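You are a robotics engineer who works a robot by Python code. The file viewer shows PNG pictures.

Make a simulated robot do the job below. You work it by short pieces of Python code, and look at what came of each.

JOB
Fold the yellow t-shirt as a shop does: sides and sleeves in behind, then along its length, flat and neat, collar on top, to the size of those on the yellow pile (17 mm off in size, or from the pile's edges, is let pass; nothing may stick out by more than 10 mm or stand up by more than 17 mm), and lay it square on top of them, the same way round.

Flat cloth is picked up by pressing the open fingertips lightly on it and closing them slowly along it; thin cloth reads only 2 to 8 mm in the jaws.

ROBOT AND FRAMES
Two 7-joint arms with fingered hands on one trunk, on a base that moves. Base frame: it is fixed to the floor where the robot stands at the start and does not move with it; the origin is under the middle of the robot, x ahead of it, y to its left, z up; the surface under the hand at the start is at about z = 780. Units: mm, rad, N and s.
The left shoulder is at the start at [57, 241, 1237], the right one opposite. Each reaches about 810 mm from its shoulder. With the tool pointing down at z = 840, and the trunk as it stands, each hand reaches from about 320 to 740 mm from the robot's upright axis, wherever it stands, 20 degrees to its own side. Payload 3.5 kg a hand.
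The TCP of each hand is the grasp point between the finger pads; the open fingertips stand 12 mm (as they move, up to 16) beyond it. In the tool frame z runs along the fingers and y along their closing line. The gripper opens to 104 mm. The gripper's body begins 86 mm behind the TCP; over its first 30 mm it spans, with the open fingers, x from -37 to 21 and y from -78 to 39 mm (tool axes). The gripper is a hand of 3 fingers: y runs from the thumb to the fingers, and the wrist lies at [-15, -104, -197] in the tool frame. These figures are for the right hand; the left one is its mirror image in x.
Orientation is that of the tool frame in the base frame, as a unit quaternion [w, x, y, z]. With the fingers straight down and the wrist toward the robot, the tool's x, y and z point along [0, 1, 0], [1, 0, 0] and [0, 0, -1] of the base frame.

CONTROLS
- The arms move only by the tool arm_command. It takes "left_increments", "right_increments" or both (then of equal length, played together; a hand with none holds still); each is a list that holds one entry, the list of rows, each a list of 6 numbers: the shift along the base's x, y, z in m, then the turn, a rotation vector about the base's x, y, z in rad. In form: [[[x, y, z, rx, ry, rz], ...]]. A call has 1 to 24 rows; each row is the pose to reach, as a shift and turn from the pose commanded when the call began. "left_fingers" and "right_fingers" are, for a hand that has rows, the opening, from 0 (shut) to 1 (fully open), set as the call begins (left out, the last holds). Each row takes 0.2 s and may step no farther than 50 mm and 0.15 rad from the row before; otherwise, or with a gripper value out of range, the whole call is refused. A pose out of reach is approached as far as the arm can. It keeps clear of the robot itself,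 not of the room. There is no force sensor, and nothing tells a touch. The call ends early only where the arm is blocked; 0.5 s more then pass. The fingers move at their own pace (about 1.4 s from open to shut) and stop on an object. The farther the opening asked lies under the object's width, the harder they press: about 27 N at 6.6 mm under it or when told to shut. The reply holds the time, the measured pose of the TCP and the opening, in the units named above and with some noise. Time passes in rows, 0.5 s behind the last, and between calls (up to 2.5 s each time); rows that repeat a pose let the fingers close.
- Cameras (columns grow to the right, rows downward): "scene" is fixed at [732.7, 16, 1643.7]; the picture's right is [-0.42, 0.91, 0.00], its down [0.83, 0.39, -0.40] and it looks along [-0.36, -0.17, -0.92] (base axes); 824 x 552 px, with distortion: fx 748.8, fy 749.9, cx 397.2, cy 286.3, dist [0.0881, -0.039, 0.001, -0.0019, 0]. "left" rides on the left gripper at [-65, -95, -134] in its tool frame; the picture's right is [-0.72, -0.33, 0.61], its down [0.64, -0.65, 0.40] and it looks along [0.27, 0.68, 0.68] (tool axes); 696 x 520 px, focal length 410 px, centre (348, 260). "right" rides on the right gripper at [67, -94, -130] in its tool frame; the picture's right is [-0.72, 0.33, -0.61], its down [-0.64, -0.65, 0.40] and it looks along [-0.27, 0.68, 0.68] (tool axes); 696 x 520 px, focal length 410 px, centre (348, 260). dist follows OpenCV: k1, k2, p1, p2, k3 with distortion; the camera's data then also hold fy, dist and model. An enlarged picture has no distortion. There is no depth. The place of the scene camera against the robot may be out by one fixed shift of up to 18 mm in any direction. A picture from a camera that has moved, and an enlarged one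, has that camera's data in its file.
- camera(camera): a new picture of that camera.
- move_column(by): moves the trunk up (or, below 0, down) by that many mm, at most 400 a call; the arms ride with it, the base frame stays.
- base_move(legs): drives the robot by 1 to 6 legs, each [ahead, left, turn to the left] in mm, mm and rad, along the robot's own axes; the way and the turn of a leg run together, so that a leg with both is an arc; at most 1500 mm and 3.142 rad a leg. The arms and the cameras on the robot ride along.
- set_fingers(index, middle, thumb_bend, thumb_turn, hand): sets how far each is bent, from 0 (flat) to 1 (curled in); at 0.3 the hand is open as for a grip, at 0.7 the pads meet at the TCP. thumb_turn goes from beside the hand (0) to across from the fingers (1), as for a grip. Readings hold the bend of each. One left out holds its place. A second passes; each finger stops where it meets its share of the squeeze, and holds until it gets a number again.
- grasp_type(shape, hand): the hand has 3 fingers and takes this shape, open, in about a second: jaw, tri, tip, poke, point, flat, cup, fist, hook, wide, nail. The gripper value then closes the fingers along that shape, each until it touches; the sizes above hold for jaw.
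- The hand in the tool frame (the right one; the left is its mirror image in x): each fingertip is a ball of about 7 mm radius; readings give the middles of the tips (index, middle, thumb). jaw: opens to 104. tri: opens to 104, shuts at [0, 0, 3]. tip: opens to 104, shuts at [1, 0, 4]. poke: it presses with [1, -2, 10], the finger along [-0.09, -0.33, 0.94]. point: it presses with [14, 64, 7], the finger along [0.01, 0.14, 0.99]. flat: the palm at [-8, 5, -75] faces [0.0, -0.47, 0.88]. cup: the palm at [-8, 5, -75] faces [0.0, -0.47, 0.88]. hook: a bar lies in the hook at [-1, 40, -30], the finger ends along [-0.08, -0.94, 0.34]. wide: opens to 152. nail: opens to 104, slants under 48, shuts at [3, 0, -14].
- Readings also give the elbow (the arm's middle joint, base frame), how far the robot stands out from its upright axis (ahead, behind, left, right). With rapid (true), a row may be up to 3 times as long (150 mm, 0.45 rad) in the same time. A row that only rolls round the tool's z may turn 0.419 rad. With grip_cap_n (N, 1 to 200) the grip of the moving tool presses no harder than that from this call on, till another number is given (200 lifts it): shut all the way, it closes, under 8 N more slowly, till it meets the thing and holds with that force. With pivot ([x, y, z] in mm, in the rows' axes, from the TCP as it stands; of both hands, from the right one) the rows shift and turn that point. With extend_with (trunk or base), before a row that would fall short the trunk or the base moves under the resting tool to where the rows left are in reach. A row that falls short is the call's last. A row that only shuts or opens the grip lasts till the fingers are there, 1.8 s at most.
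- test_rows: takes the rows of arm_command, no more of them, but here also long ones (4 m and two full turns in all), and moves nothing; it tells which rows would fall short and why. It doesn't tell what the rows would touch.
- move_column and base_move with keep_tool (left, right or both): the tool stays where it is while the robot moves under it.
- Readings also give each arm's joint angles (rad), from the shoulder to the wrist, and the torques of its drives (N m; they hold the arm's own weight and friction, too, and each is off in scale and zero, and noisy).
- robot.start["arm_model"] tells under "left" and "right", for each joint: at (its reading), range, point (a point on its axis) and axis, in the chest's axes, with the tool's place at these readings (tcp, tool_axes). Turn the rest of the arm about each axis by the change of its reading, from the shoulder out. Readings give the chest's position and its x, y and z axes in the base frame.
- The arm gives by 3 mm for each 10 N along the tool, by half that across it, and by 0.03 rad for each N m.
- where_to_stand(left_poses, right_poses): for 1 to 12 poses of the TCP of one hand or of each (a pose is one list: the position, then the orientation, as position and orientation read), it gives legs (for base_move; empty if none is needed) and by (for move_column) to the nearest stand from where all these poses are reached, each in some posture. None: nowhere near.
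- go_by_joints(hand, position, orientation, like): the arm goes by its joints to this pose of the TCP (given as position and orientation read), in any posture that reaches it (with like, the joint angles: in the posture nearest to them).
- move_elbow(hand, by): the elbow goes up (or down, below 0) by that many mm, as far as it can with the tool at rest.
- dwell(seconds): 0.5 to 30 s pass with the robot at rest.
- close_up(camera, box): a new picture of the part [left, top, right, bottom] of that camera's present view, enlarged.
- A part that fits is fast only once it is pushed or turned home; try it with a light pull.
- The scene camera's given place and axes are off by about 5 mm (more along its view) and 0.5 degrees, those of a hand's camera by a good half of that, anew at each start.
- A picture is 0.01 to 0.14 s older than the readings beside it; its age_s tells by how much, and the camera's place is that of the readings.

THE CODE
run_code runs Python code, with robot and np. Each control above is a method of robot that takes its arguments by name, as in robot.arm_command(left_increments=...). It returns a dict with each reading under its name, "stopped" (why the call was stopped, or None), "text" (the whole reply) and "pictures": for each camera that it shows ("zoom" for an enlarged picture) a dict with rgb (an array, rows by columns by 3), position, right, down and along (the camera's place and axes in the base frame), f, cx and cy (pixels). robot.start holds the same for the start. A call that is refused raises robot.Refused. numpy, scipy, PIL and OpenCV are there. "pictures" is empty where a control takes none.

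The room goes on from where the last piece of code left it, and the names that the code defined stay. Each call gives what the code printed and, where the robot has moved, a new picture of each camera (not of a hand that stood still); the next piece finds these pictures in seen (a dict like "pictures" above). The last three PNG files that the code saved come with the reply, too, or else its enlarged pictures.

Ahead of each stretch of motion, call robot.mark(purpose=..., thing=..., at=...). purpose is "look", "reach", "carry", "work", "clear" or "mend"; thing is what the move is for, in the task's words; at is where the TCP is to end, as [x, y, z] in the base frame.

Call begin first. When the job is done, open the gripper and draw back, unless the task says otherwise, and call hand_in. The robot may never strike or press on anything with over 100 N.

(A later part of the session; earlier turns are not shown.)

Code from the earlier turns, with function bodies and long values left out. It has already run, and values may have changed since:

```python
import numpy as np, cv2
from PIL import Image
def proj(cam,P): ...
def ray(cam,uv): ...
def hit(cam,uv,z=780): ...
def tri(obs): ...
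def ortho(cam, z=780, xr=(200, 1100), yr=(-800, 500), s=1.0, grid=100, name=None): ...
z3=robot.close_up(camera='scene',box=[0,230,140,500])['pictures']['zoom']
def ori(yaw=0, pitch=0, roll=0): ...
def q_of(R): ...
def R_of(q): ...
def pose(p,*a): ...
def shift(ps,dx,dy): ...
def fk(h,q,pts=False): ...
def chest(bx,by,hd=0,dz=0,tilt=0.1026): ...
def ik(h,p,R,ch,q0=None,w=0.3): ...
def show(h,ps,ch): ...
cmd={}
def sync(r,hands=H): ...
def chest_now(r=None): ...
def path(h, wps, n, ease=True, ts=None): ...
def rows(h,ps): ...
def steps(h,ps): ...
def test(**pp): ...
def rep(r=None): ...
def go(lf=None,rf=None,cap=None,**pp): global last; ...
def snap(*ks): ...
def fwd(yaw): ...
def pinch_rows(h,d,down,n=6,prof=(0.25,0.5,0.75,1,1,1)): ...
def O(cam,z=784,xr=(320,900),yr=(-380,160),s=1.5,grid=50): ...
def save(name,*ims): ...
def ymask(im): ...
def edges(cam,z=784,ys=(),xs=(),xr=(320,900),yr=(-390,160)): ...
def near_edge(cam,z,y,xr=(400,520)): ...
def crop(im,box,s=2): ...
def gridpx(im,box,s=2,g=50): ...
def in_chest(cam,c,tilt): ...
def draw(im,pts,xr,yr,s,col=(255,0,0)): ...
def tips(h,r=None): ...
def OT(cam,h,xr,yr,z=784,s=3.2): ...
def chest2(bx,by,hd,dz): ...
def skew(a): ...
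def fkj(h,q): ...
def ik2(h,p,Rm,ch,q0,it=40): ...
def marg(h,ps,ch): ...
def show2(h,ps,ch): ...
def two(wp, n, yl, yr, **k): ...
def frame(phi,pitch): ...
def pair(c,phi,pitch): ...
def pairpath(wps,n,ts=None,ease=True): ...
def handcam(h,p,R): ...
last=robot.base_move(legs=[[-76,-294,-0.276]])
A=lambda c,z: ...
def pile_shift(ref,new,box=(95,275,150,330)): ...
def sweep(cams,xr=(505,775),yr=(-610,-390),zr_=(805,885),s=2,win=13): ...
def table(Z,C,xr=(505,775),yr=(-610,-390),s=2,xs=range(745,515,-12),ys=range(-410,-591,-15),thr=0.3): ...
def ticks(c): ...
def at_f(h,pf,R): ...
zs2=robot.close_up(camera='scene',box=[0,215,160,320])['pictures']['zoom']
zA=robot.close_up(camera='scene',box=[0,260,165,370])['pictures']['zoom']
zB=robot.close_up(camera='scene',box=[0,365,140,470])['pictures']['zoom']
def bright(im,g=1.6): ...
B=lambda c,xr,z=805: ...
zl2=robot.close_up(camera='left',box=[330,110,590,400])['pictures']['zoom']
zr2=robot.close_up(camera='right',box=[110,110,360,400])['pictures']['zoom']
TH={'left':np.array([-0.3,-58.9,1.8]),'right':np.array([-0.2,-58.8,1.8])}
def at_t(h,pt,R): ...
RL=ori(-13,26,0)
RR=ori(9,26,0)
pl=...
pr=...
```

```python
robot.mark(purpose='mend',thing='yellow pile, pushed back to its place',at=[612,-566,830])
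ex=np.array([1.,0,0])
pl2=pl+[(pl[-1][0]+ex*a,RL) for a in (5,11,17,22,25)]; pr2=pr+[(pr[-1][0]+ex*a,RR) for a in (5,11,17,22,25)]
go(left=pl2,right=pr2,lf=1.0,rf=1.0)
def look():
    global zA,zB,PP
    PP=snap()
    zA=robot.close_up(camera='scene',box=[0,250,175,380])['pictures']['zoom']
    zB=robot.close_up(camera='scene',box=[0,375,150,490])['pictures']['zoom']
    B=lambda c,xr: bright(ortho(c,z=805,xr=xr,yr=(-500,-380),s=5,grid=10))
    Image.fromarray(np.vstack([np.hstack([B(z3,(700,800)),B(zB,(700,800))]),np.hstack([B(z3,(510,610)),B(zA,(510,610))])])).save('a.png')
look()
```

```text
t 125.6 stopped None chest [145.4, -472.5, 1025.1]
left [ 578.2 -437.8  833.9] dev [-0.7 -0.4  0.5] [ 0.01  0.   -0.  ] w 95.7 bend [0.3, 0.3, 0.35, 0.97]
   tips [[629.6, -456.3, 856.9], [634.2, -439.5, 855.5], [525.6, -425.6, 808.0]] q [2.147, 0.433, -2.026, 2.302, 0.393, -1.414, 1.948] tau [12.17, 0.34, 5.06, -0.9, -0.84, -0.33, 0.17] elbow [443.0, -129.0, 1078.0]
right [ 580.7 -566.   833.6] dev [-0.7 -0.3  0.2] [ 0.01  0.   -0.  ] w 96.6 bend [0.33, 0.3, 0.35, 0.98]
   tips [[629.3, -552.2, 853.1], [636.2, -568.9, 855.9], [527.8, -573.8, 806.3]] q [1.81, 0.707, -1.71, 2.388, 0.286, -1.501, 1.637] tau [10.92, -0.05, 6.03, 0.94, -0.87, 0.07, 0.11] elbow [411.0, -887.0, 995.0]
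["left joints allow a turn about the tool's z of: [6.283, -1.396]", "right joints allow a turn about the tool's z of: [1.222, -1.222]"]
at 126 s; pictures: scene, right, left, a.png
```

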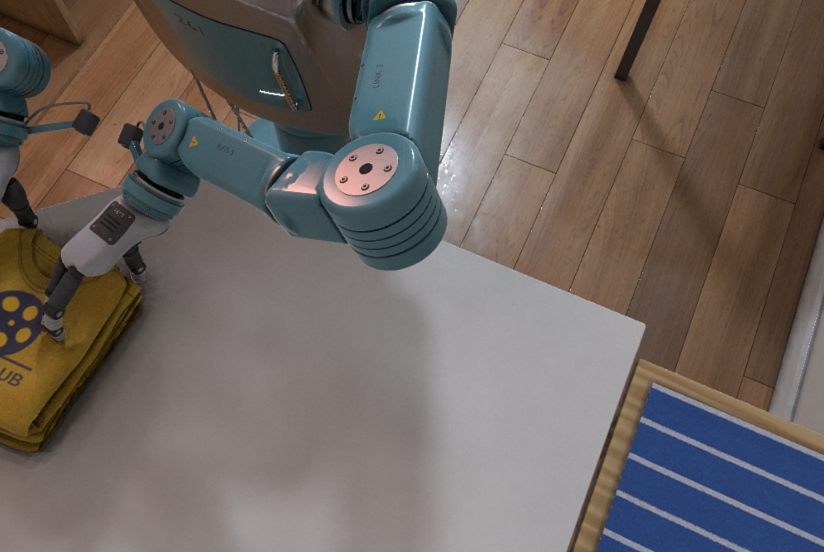

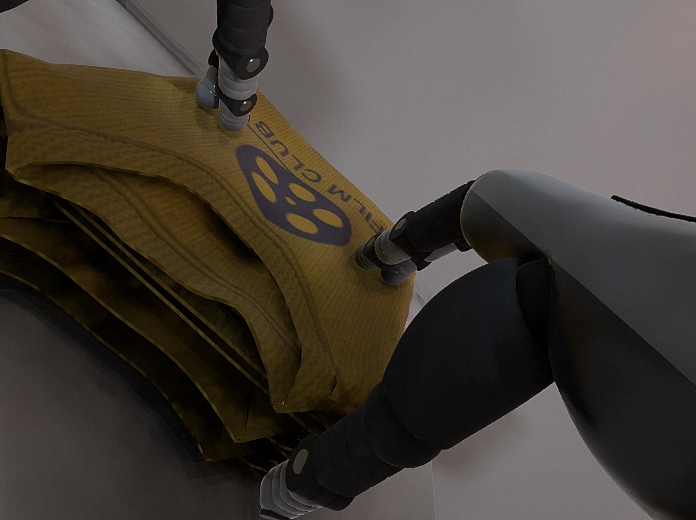

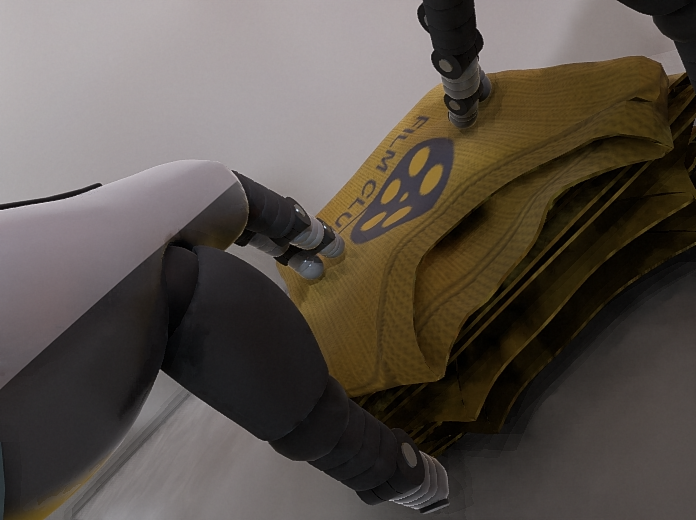

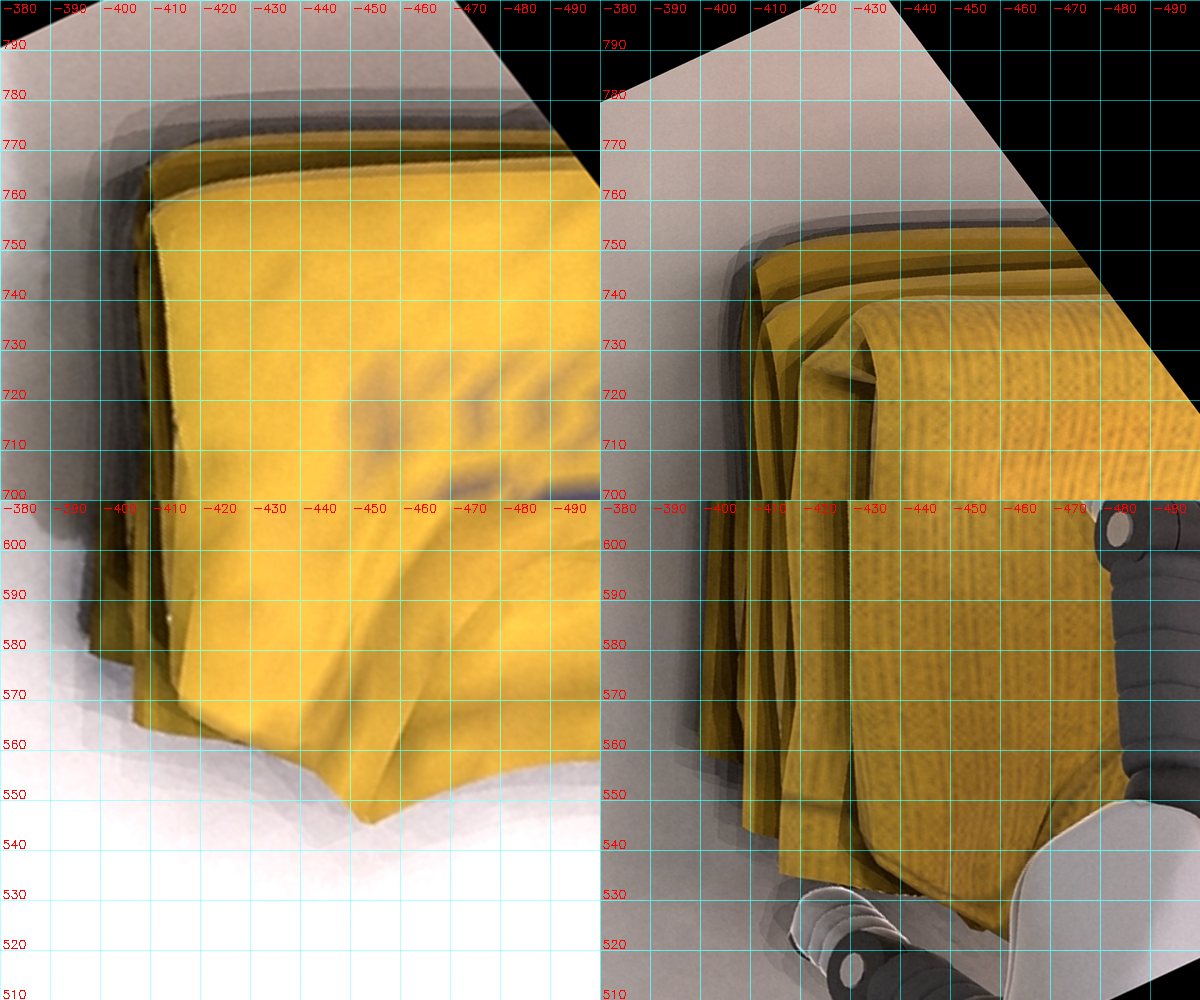

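```python
pl=[(cmd['left'][0]+np.array([a,0.07*a,b]),RL) for a,b in ((4,0.3),(9,0.6),(14,1),(19,1),(22,1))]
pr=[(cmd['right'][0]+np.array([a*0.97,0.07*a,b]),RR) for a,b in ((4,0.5),(9,1),(14,1.5),(19,2),(22,2))]
go(left=pl,right=pr); look()
```

```text
t 129.6 stopped None chest [145.3, -472.5, 1025.1]
left [ 599.9 -436.4  835.2] dev [-1.  -0.5  0.8] [ 0.  0. -0.] w 99.9 bend [0.3, 0.3, 0.19, 0.97]
   tips [[651.3, -454.9, 858.2], [655.9, -438.1, 856.8], [547.3, -424.3, 809.3]] q [2.142, 0.452, -2.019, 2.232, 0.394, -1.339, 1.904] tau [12.68, 0.44, 5.11, -0.69, -0.82, -0.45, 0.23] elbow [442.0, -124.0, 1077.0]
right [ 601.5 -564.   835.7] dev [-1.2  0.1  0.3] [ 0.01  0.   -0.  ] w 96.4 bend [0.33, 0.3, 0.35, 0.98]
   tips [[650.1, -550.2, 855.2], [657.0, -566.9, 858.0], [548.6, -571.8, 808.4]] q [1.813, 0.698, -1.691, 2.313, 0.307, -1.44, 1.604] tau [11.23, 0.4, 6.14, 1.02, -1.03, 0.04, 0.19] elbow [412.0, -885.0, 996.0]
["left joints allow a turn about the tool's z of: [6.283, -1.396]", "right joints allow a turn about the tool's z of: [1.396, -1.222]"]
at 130 s; pictures: scene, right, left, a.png
```

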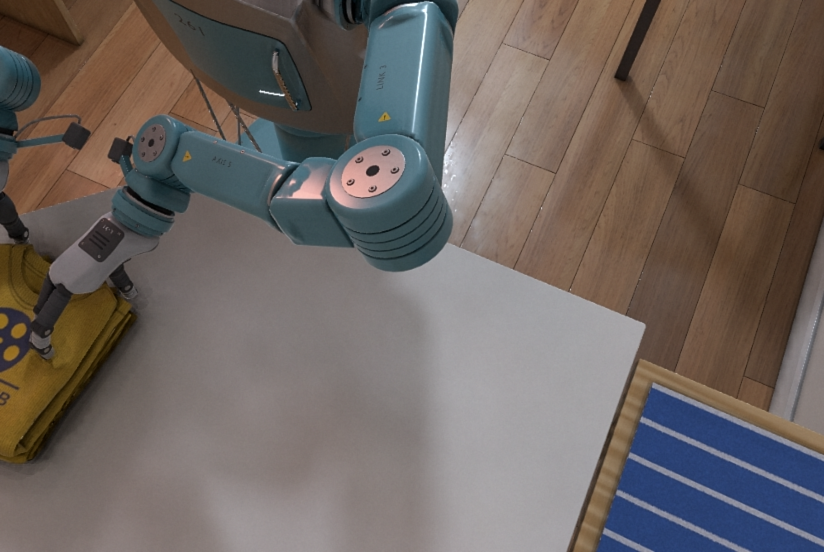

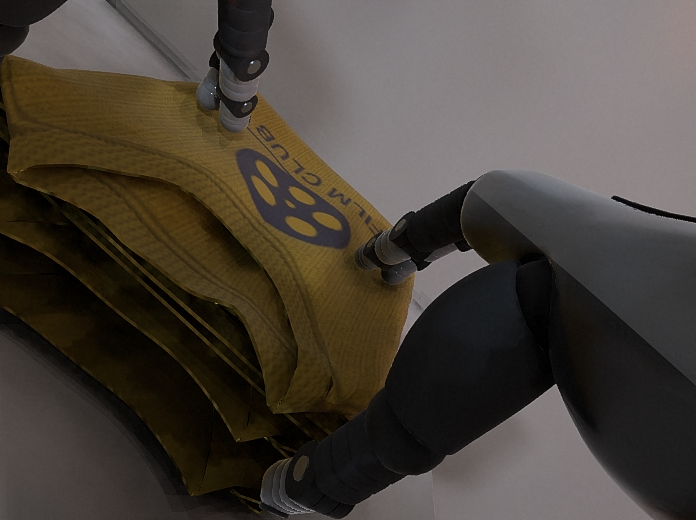

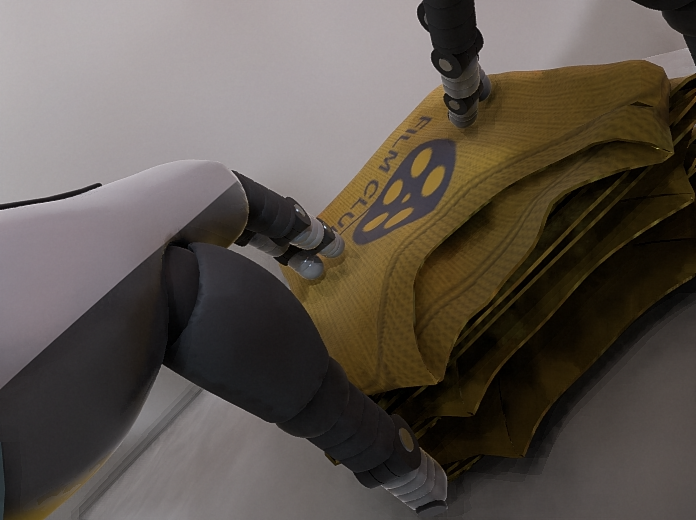

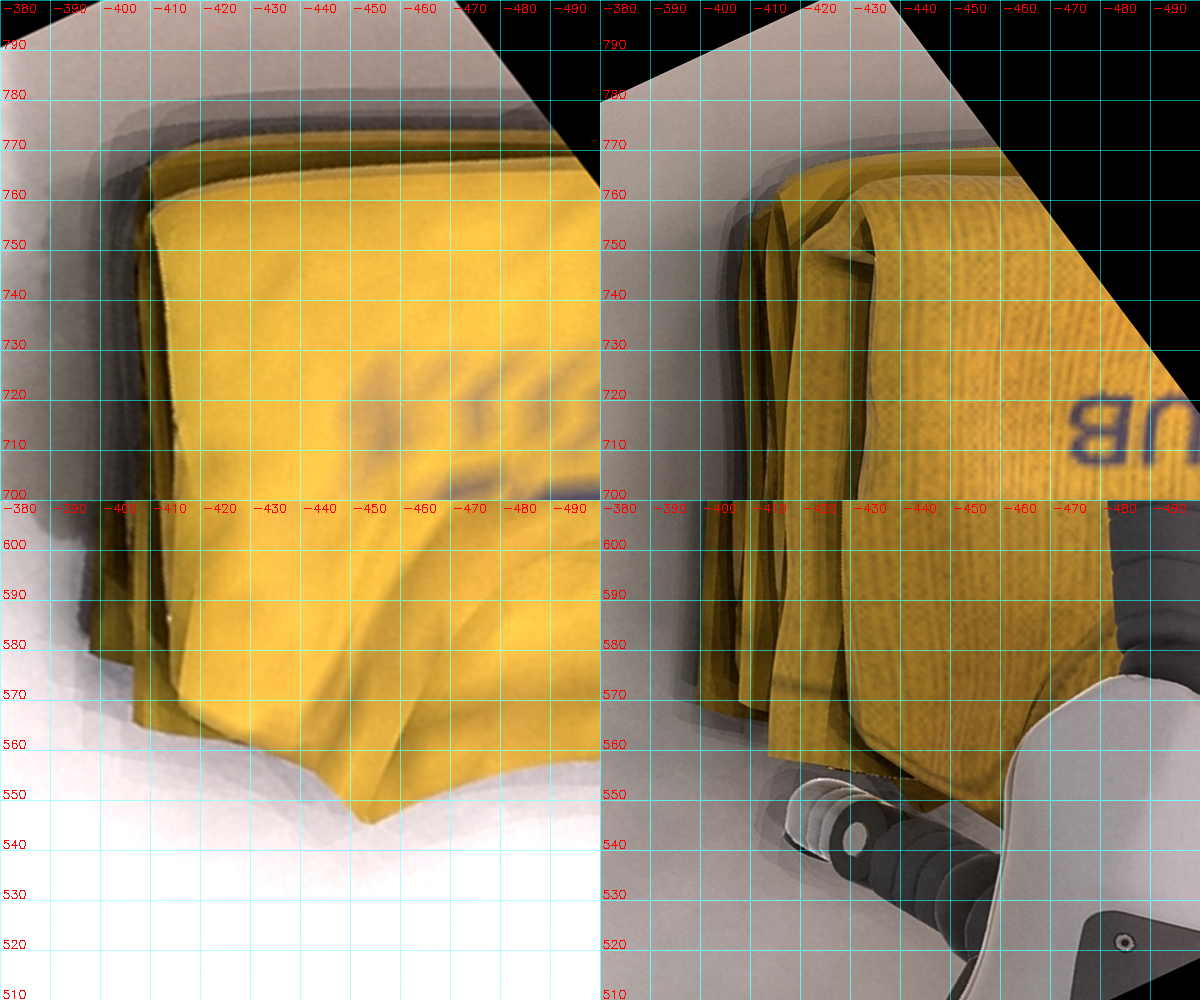

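```python
robot.mark(purpose='reach',thing='fold end of the yellow t-shirt, to pat it flat',at=[732,-530,834])
pl=path('left',[at_t('left',(534,-423,818),ori(-13,24,0)),at_t('left',(530,-422,850),ori(-14,16,0)),at_t('left',(556,-420,878),ori(-16,8,0))],6,ease=False)
pr=path('right',[at_t('right',(536,-572,818),ori(9,24,0)),at_t('right',(532,-571,850),ori(12,16,0)),at_t('right',(558,-564,878),ori(16,8,0))],6,ease=False)
test(left=pl,right=pr); go(left=pl,right=pr)
FM={'left':np.array([2.4,23.5,4.4]),'right':np.array([-2.4,23.5,4.4])}
def at_F(h,pf,R): return (np.array(pf,float)-R.apply(FM[h]),R)
RL=ori(-20,-4,0); RR=ori(20,-4,0)
pl=path('left',[at_F('left',(720,-432,888),ori(-19,0,0)),at_F('left',(753,-430,868),RL)],7)
pr=path('right',[at_F('right',(720,-532,888),ori(19,0,0)),at_F('right',(753,-524,868),RR)],7)
test(left=pl,right=pr); go(left=pl,right=pr,lf=0.32,rf=0.32)
P33=snap()
zsP=robot.close_up(camera='scene',box=[0,360,130,490])['pictures']['zoom']; save('a.png',bright(zsP['rgb'],1.3))
```

```text
left max step [16.97  0.07]
right max step [17.31  0.07]
every row is in reach
left fingertips at the last pose, as now bent (base frame): [[666.0, -457.0, 894.0], [671.0, -441.0, 893.0], [554.0, -419.0, 879.0]]
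right fingertips at the last pose, as now bent (base frame): [[663.0, -527.0, 892.0], [672.0, -542.0, 893.0], [559.0, -563.0, 880.0]]
t 132.4 stopped None chest [144.9, -472.5, 1026.5]
left [ 610.8 -436.2  888.8] dev [-1.1 -0.5  0.8] [-0. -0. -0.] w 99.9 bend [0.3, 0.3, 0.18, 0.97]
   tips [[665.5, -458.4, 894.2], [670.5, -441.7, 892.6], [553.7, -420.1, 880.6]] q [2.328, 0.468, -1.895, 2.0, 1.07, -1.091, 1.459] tau [13.16, 0.33, 5.62, -1.97, -0.68, -0.08, 0.23] elbow [423.0, -120.0, 1132.0]
right [ 612.1 -547.5  888.8] dev [-1.6  0.3  0.8] [ 0. -0.  0.] w 100.5 bend [0.33, 0.3, 0.32, 0.97]
   tips [[662.0, -526.7, 891.9], [671.6, -542.1, 893.3], [556.1, -563.7, 878.0]] q [2.009, 0.634, -1.536, 2.054, 0.974, -1.309, 1.227] tau [12.61, 0.54, 6.6, -0.24, -0.64, 0.26, 0.14] elbow [421.0, -869.0, 1052.0]
["left joints allow a turn about the tool's z of: [3.491, -2.269]", "right joints allow a turn about the tool's z of: [2.618, -3.491]"]
left max step [22.27  0.04]
right max step [22.09  0.04]
every row is in reach
left fingertips at the last pose, as now bent (base frame): [[783.0, -450.0, 868.0], [788.0, -434.0, 867.0], [673.0, -403.0, 878.0]]
right fingertips at the last pose, as now bent (base frame): [[778.0, -505.0, 867.0], [788.0, -520.0, 867.0], [674.0, -550.0, 877.0]]
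t 134.2 stopped None chest [144.8, -472.5, 1025.9]
left [ 729.3 -424.3  874.8] dev [-1.1  0.   0.8] [-0.  0.  0.] w 33.4 bend [0.58, 0.57, 0.57, 1.0]
   tips [[748.8, -436.9, 868.9], [755.4, -422.0, 868.9], [706.7, -415.4, 874.3]] q [2.166, 0.265, -1.845, 1.204, 1.553, -1.005, 0.654] tau [16.14, -0.07, 5.27, -2.49, -0.33, 0.3, 0.21] elbow [454.0, -180.0, 1093.0]
right [ 729.3 -529.6  875. ] dev [-1.1  0.1  1. ] [ 0. -0.  0.] w 34.5 bend [0.59, 0.58, 0.57, 1.0]
   tips [[748.8, -516.5, 870.0], [754.1, -532.0, 870.0], [706.2, -538.2, 874.0]] q [1.988, 0.307, -1.527, 1.22, 1.311, -1.187, 0.613] tau [15.52, 0.03, 6.39, -0.11, -0.16, 0.38, 0.08] elbow [458.0, -777.0, 1049.0]
["left joints allow a turn about the tool's z of: [0.873, -0.524]", "right joints allow a turn about the tool's z of: [0.524, -0.873]"]
at 134 s; pictures: scene, right, left, a.png
```

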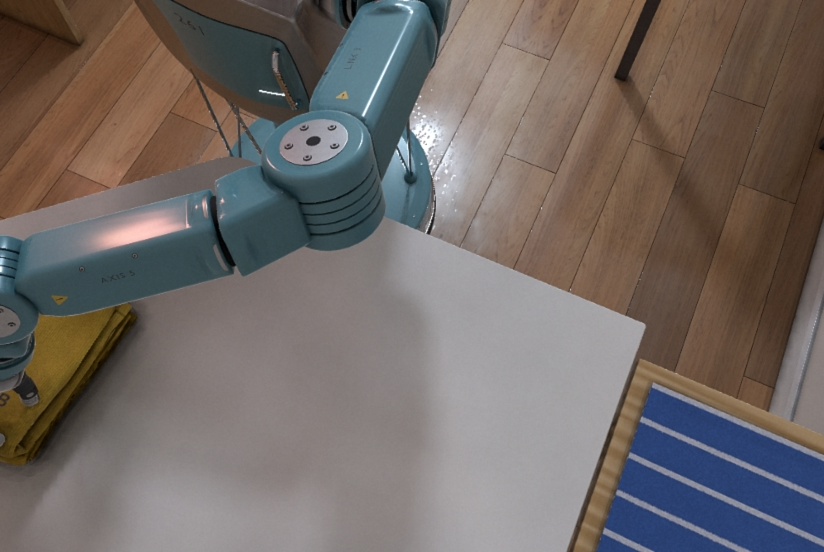

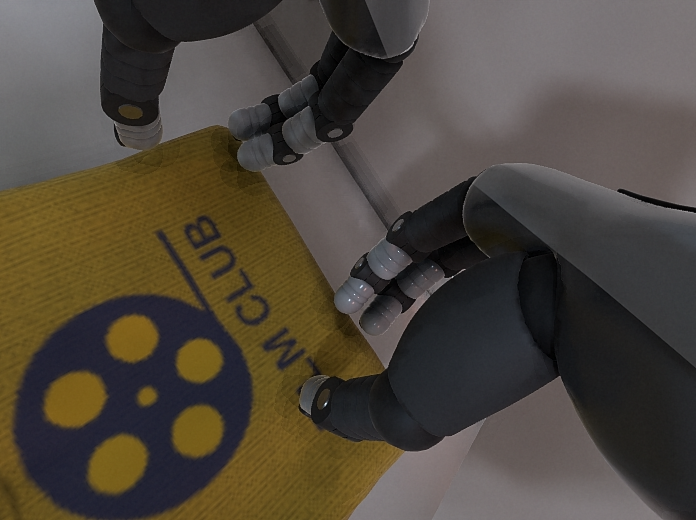

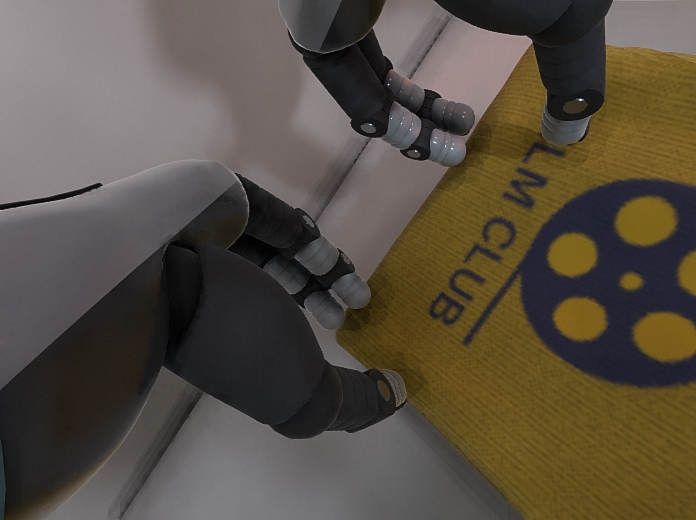

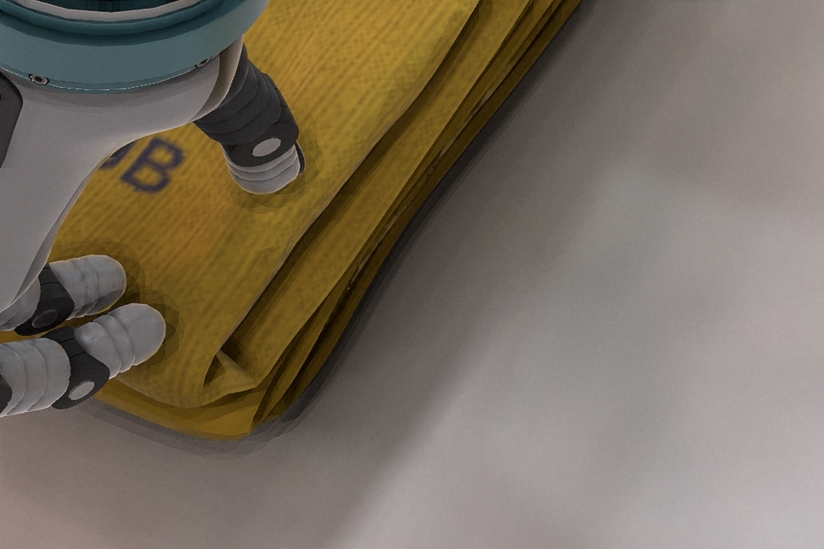

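```python
for k,(a,b) in {'line end':((467,342),(161,233)),'logo':((631,281),(147,396)),'M':((533,183),(287,351)),'B':((447,310),(201,235)),'C':((498,232),(252,311))}.items():
    print(k,tri([(P33['left'],a),(P33['right'],b)]))
Hh=lambda c,z: ortho(c,z=z,xr=(620,800),yr=(-610,-390),s=3,grid=20)
save('a.png',Hh(P33['left'],846),Hh(P33['right'],846),Hh(zsP,846))
robot.mark(purpose='work',thing='fold end of the yellow t-shirt, patted flat',at=[731,-532,834])
pl=path('left',[at_F('left',(753,-434,850),RL),at_F('left',(753,-434,829),RL)],6)
pr=path('right',[at_F('right',(753,-526,850),RR),at_F('right',(753,-526,829),RR)],6)
pl+=[pl[-1]];pr+=[pr[-1]]
go(left=pl,right=pr)
zz=robot.close_up(camera='scene',box=[0,360,130,490])['pictures']['zoom']; save('b.png',bright(zz['rgb'],1.3))
```

```text
line end (array([ 705.31, -448.23,  839.62]), [array([-2.1, -1.5]), array([-2.4,  1.2])])
logo (array([ 666.56, -502.77,  836.96]), [array([-2.5, -1.2]), array([-2.3,  1.5])])
M (array([ 713.63, -519.93,  856.62]), [array([-3.8, -2.6]), array([-4. ,  2.3])])
B (array([ 723.72, -455.1 ,  835.24]), [array([-0.7, -0.5]), array([-0.8,  0.5])])
C (array([ 720.34, -498.06,  842.1 ]), [array([-0.3, -0.2]), array([-0.3,  0.2])])
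t 136.2 stopped None chest [143.7, -472.6, 1026.1]
left [ 729.7 -429.5  842. ] dev [-0.7 -1.2  7. ] [-0.01 -0.01  0.  ] w 33.2 bend [0.58, 0.58, 0.57, 1.0]
   tips [[748.2, -441.9, 836.4], [755.3, -427.6, 837.6], [706.6, -419.9, 840.1]] q [2.108, 0.26, -1.864, 1.223, 1.478, -0.946, 0.71] tau [11.18, 0.59, 1.48, -0.85, -0.02, -0.65, 0.12] elbow [458.0, -181.0, 1076.0]
right [ 729.4 -531.4  840.6] dev [-1.   0.3  5.6] [ 0.   -0.01  0.  ] w 33.7 bend [0.57, 0.58, 0.57, 1.0]
   tips [[750.0, -517.4, 835.0], [754.3, -533.8, 835.8], [706.3, -540.0, 839.4]] q [1.923, 0.321, -1.545, 1.244, 1.251, -1.133, 0.641] tau [12.17, 0.05, 3.51, 0.79, 0.32, -0.16, 0.09] elbow [459.0, -781.0, 1030.0]
["left joints allow a turn about the tool's z of: [0.873, -0.524]", "right joints allow a turn about the tool's z of: [0.524, -1.047]"]
at 136 s; pictures: scene, right, left, a.png, b.png
```

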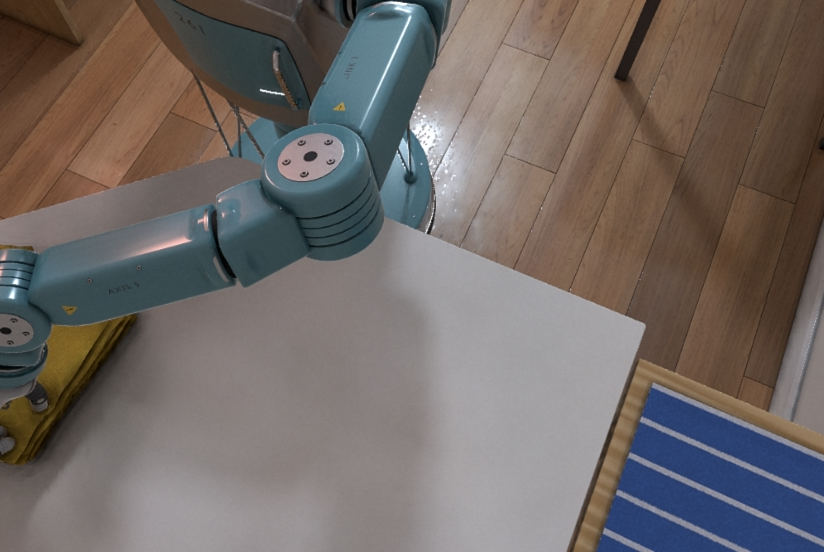

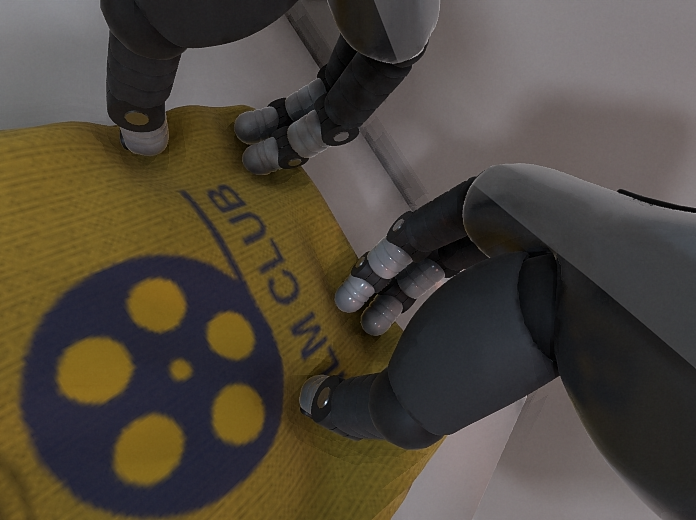

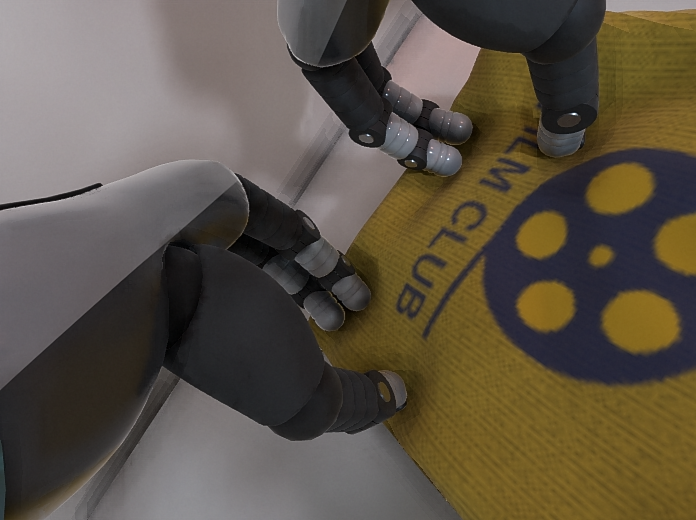

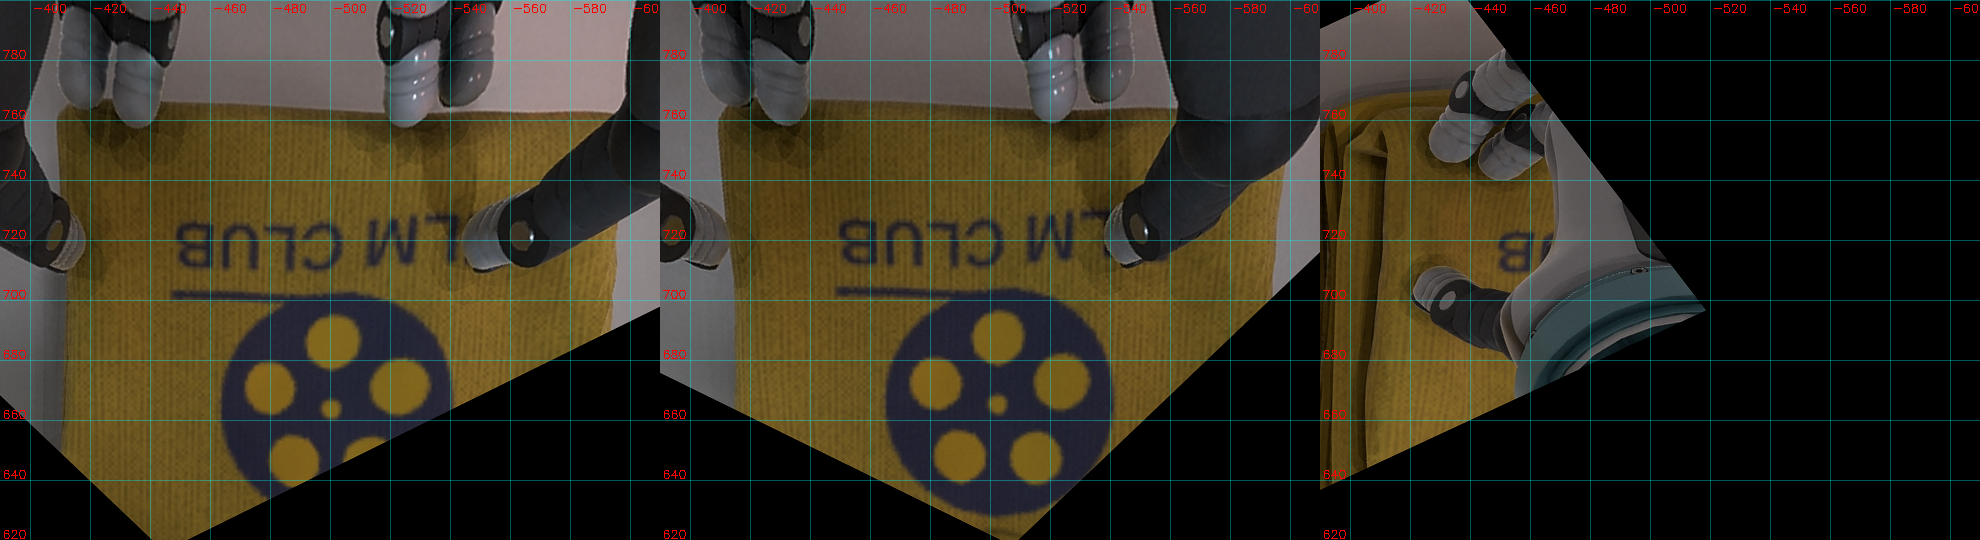

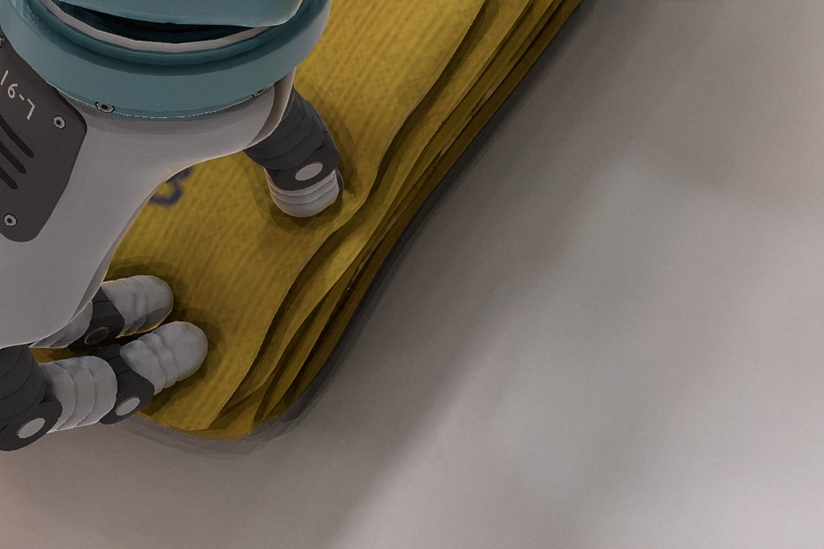

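```python
def seq(h,R,pts): return [at_F(h,p,R) for p in pts]
zs_=(843,857,866,869,866,857,845,836,832,832,840,854,866,872)
fr=(0,0.02,0.2,0.5,0.8,0.98,1,1,1,1,1,1,1,1)
pl=seq('left',RL,[(753.5,-434-42*f,z) for f,z in zip(fr,zs_)])
pr=seq('right',RR,[(753-2*f,-526-42*f,z) for f,z in zip(fr,zs_)])
test(left=pl,right=pr); go(left=pl,right=pr)
P34=snap()
zz=robot.close_up(camera='scene',box=[0,360,130,490])['pictures']['zoom']; save('b.png',bright(zz['rgb'],1.3))
save('a.png',Hh(P34['left'],846),Hh(P34['right'],846),Hh(zz,846))
```

```text
left max step [14.03  0.  ]
right max step [14.03  0.  ]
every row is in reach
left fingertips at the last pose, as now bent (base frame): [[749.0, -483.0, 873.0], [755.0, -467.0, 874.0], [706.0, -461.0, 877.0]]
right fingertips at the last pose, as now bent (base frame): [[748.0, -560.0, 873.0], [753.0, -576.0, 874.0], [704.0, -582.0, 877.0]]
t 139.5 stopped None chest [145.7, -472.5, 1024.4]
left [ 730.2 -470.9  878.8] dev [-0.7 -0.6  0.8] [-0. -0.  0.] w 33.7 bend [0.58, 0.57, 0.57, 1.0]
   tips [[749.8, -483.9, 873.0], [755.7, -468.4, 873.6], [707.5, -463.1, 877.5]] q [2.164, 0.127, -1.833, 1.087, 1.566, -1.026, 0.677] tau [16.22, 0.49, 5.28, -2.72, -0.2, 0.23, 0.16] elbow [459.0, -222.0, 1092.0]
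right [ 727.3 -574.   878.8] dev [-1.1 -0.3  0.8] [-0.  0.  0.] w 33.7 bend [0.58, 0.57, 0.58, 1.0]
   tips [[746.1, -561.0, 873.3], [753.6, -576.1, 872.5], [704.2, -582.6, 877.8]] q [1.983, 0.429, -1.497, 1.302, 1.323, -1.203, 0.564] tau [16.21, -0.21, 6.42, 0.38, -0.22, 0.44, 0.15] elbow [449.0, -813.0, 1046.0]
["left joints allow a turn about the tool's z of: [0.873, -0.524]", "right joints allow a turn about the tool's z of: [0.524, -1.047]"]
at 140 s; pictures: scene, right, left, b.png, a.png
```

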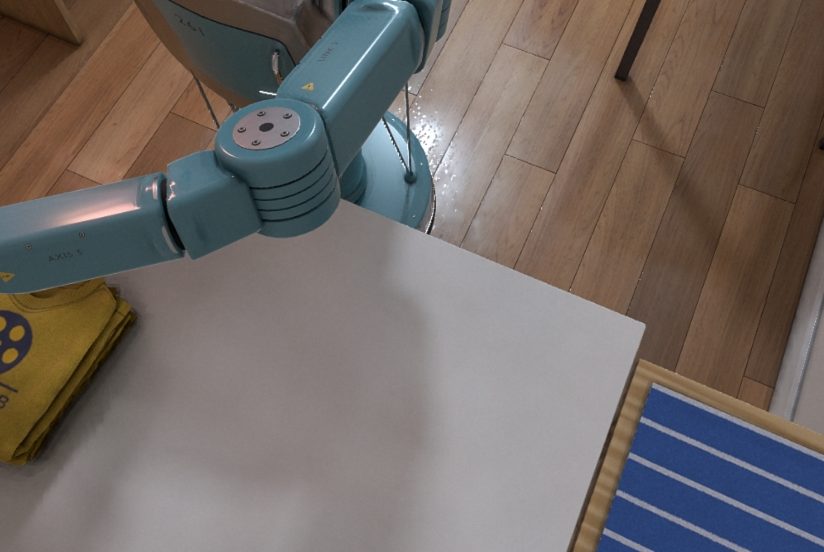

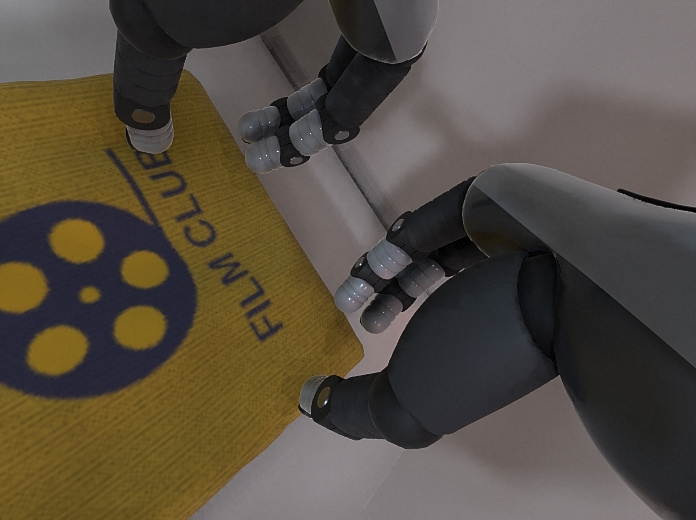

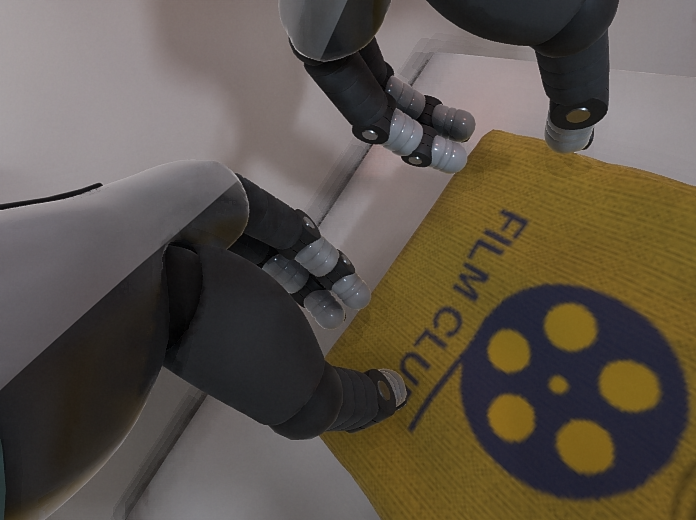

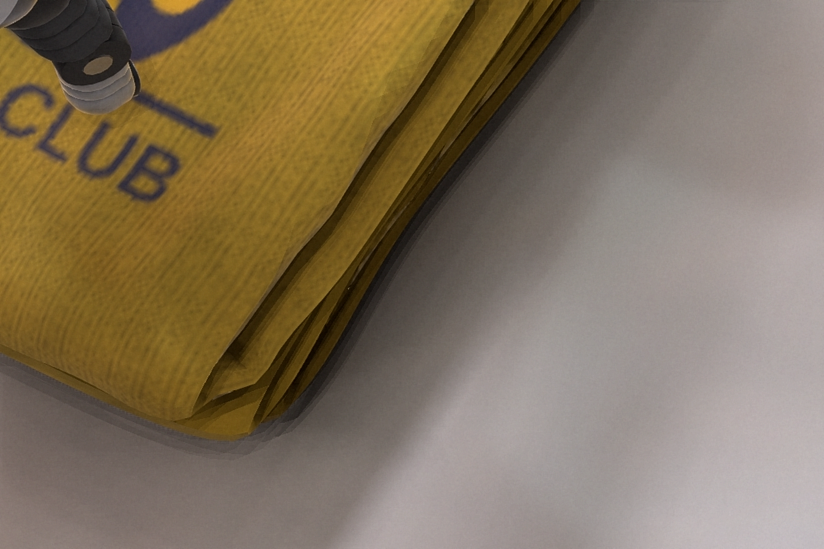

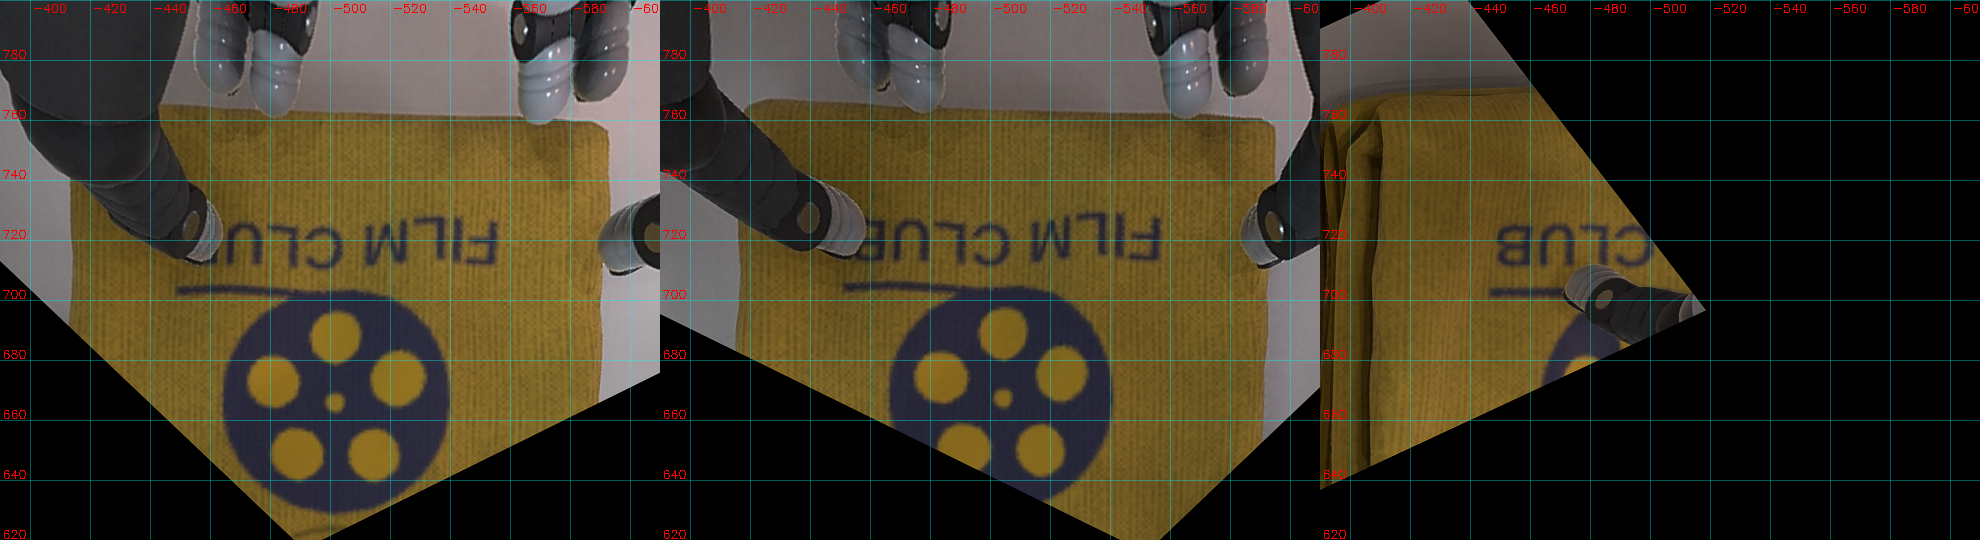

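```python
for (lx,ly,rx,ry,z) in [(470,-370,470,-620,950),(490,-370,490,-620,950),(450,-340,450,-640,950)]:
    L=path('left',[((722,-462,915),ori(-20,-4)),((lx,ly,z),ori(-12,0))],12)
    Rr=path('right',[((720,-578,915),ori(20,-4)),((rx,ry,z),ori(12,0))],12)
    print(lx,ly,rx,ry,z); test(left=L,right=Rr)
```

```text
470 -370 470 -620 950
left max step [37.07  0.02]
right max step [35.79  0.02]
every row is in reach
left fingertips at the last pose, as now bent (base frame): [[490.0, -380.0, 947.0], [495.0, -364.0, 947.0], [446.0, -365.0, 948.0]]
right fingertips at the last pose, as now bent (base frame): [[490.0, -609.0, 947.0], [495.0, -625.0, 947.0], [445.0, -625.0, 948.0]]
490 -370 490 -620 950
left max step [34.65  0.02]
right max step [33.22  0.02]
every row is in reach
left fingertips at the last pose, as now bent (base frame): [[510.0, -380.0, 947.0], [515.0, -364.0, 947.0], [466.0, -365.0, 948.0]]
right fingertips at the last pose, as now bent (base frame): [[510.0, -609.0, 947.0], [515.0, -625.0, 947.0], [465.0, -625.0, 948.0]]
450 -340 450 -640 950
left max step [40.7   0.02]
right max step [38.76  0.02]
right hand would fall short: row 12 (row 12: joint 4 at its end (1 is at the shoulder); short by 7.0 mm and 0.0 rad; the last pose is in reach with the trunk moved by -50.0 mm; with extend_with the robot looks for a place from which the rows are in reach)
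left fingertips at the last pose, as now bent (base frame): [[470.0, -350.0, 947.0], [475.0, -334.0, 947.0], [426.0, -335.0, 948.0]]
right fingertips at the last pose, as now bent (base frame): [[470.0, -629.0, 947.0], [475.0, -645.0, 947.0], [425.0, -645.0, 948.0]]
at 140 s; pictures: scene
```

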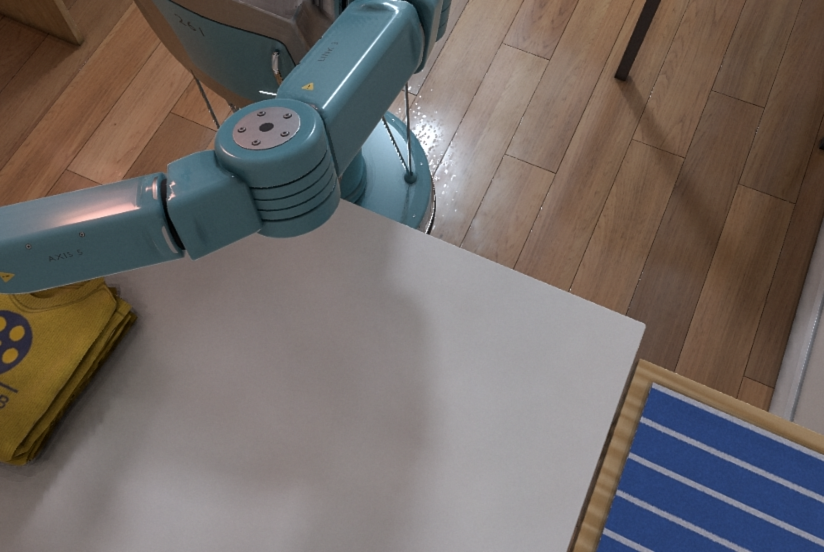

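```python
robot.mark(purpose='clear',thing='folded yellow t-shirt on the pile',at=[480,-385,955])
L=path('left',[((722,-464,920),ori(-20,-4)),((480,-385,955),ori(-12,0))],12)
Rr=path('right',[((720,-578,920),ori(20,-4)),((480,-605,955),ori(12,0))],12)
test(left=L,right=Rr)
go(left=L,right=Rr,lf=1.0,rf=1.0)
```

```text
left max step [36.27  0.02]
right max step [35.02  0.02]
every row is in reach
left fingertips at the last pose, as now bent (base frame): [[500.0, -395.0, 952.0], [505.0, -379.0, 952.0], [456.0, -380.0, 953.0]]
right fingertips at the last pose, as now bent (base frame): [[500.0, -594.0, 952.0], [505.0, -610.0, 952.0], [455.0, -610.0, 953.0]]
t 143.0 stopped None chest [145.2, -472.4, 1025.5]
left [ 479.4 -385.1  955.4] dev [-0.6 -0.1  0.4] [-0. -0. -0.] w 96.1 bend [0.31, 0.3, 0.34, 0.97]
   tips [[535.5, -403.5, 952.7], [538.9, -386.1, 952.0], [422.1, -373.2, 954.2]] q [2.635, 0.651, -1.765, 2.346, 1.525, -1.295, 1.525] tau [9.69, -1.28, 4.38, -3.89, -0.56, -0.05, 0.16] elbow [358.0, -72.0, 1189.0]
right [ 479.1 -603.9  955.4] dev [-0.9  1.1  0.4] [-0. -0. -0.] w 99.0 bend [0.3, 0.3, 0.34, 0.97]
   tips [[533.9, -585.9, 952.8], [539.4, -602.9, 951.3], [420.8, -616.2, 953.1]] q [2.264, 0.827, -1.377, 2.405, 1.449, -1.576, 1.384] tau [9.08, -1.35, 4.87, -2.24, -0.64, 0.1, 0.15] elbow [371.0, -916.0, 1106.0]
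["left joints allow a turn about the tool's z of: [4.014, -2.443]", "right joints allow a turn about the tool's z of: [2.443, -4.014]"]
at 143 s; pictures: scene, right, left
```

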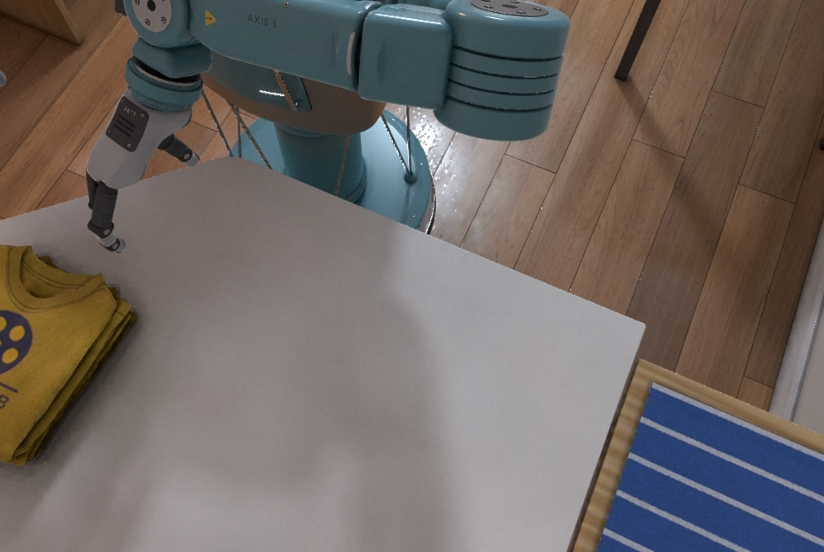

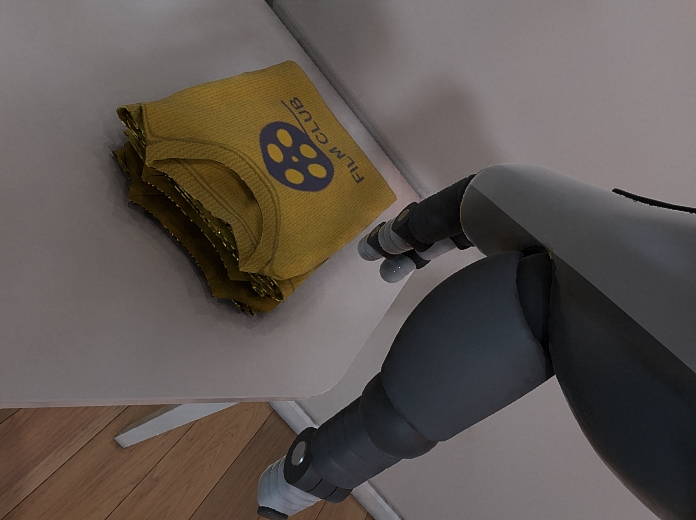

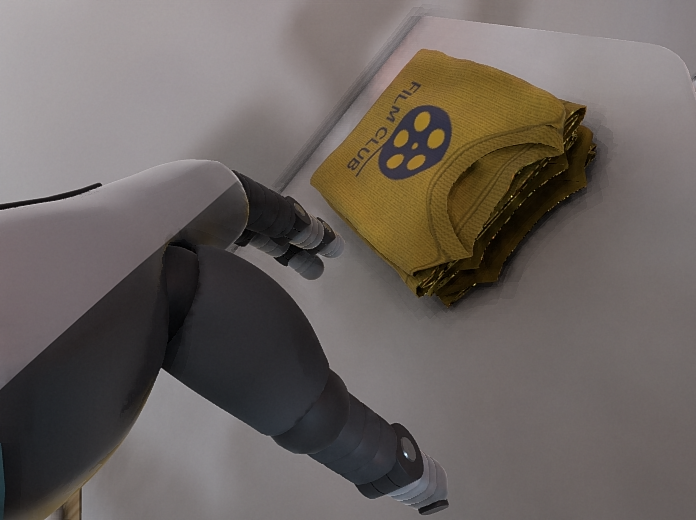

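```python
PP=snap()
zl=robot.close_up(camera='left',box=[290,30,620,320])['pictures']['zoom']
zr=robot.close_up(camera='right',box=[90,45,420,330])['pictures']['zoom']
zs=robot.close_up(camera='scene',box=[0,230,200,480])['pictures']['zoom']
Image.fromarray(np.hstack([bright(zl['rgb'])])).save('a.png')
Image.fromarray(np.hstack([bright(zr['rgb'])])).save('b.png')
Image.fromarray(np.hstack([bright(A(zl,838)),bright(A(zr,838))])).save('c.png')
print(zl['rgb'].shape,zr['rgb'].shape)
```

```text
(520, 696, 3) (520, 696, 3)
at 146 s; pictures: a.png, b.png, c.png
```

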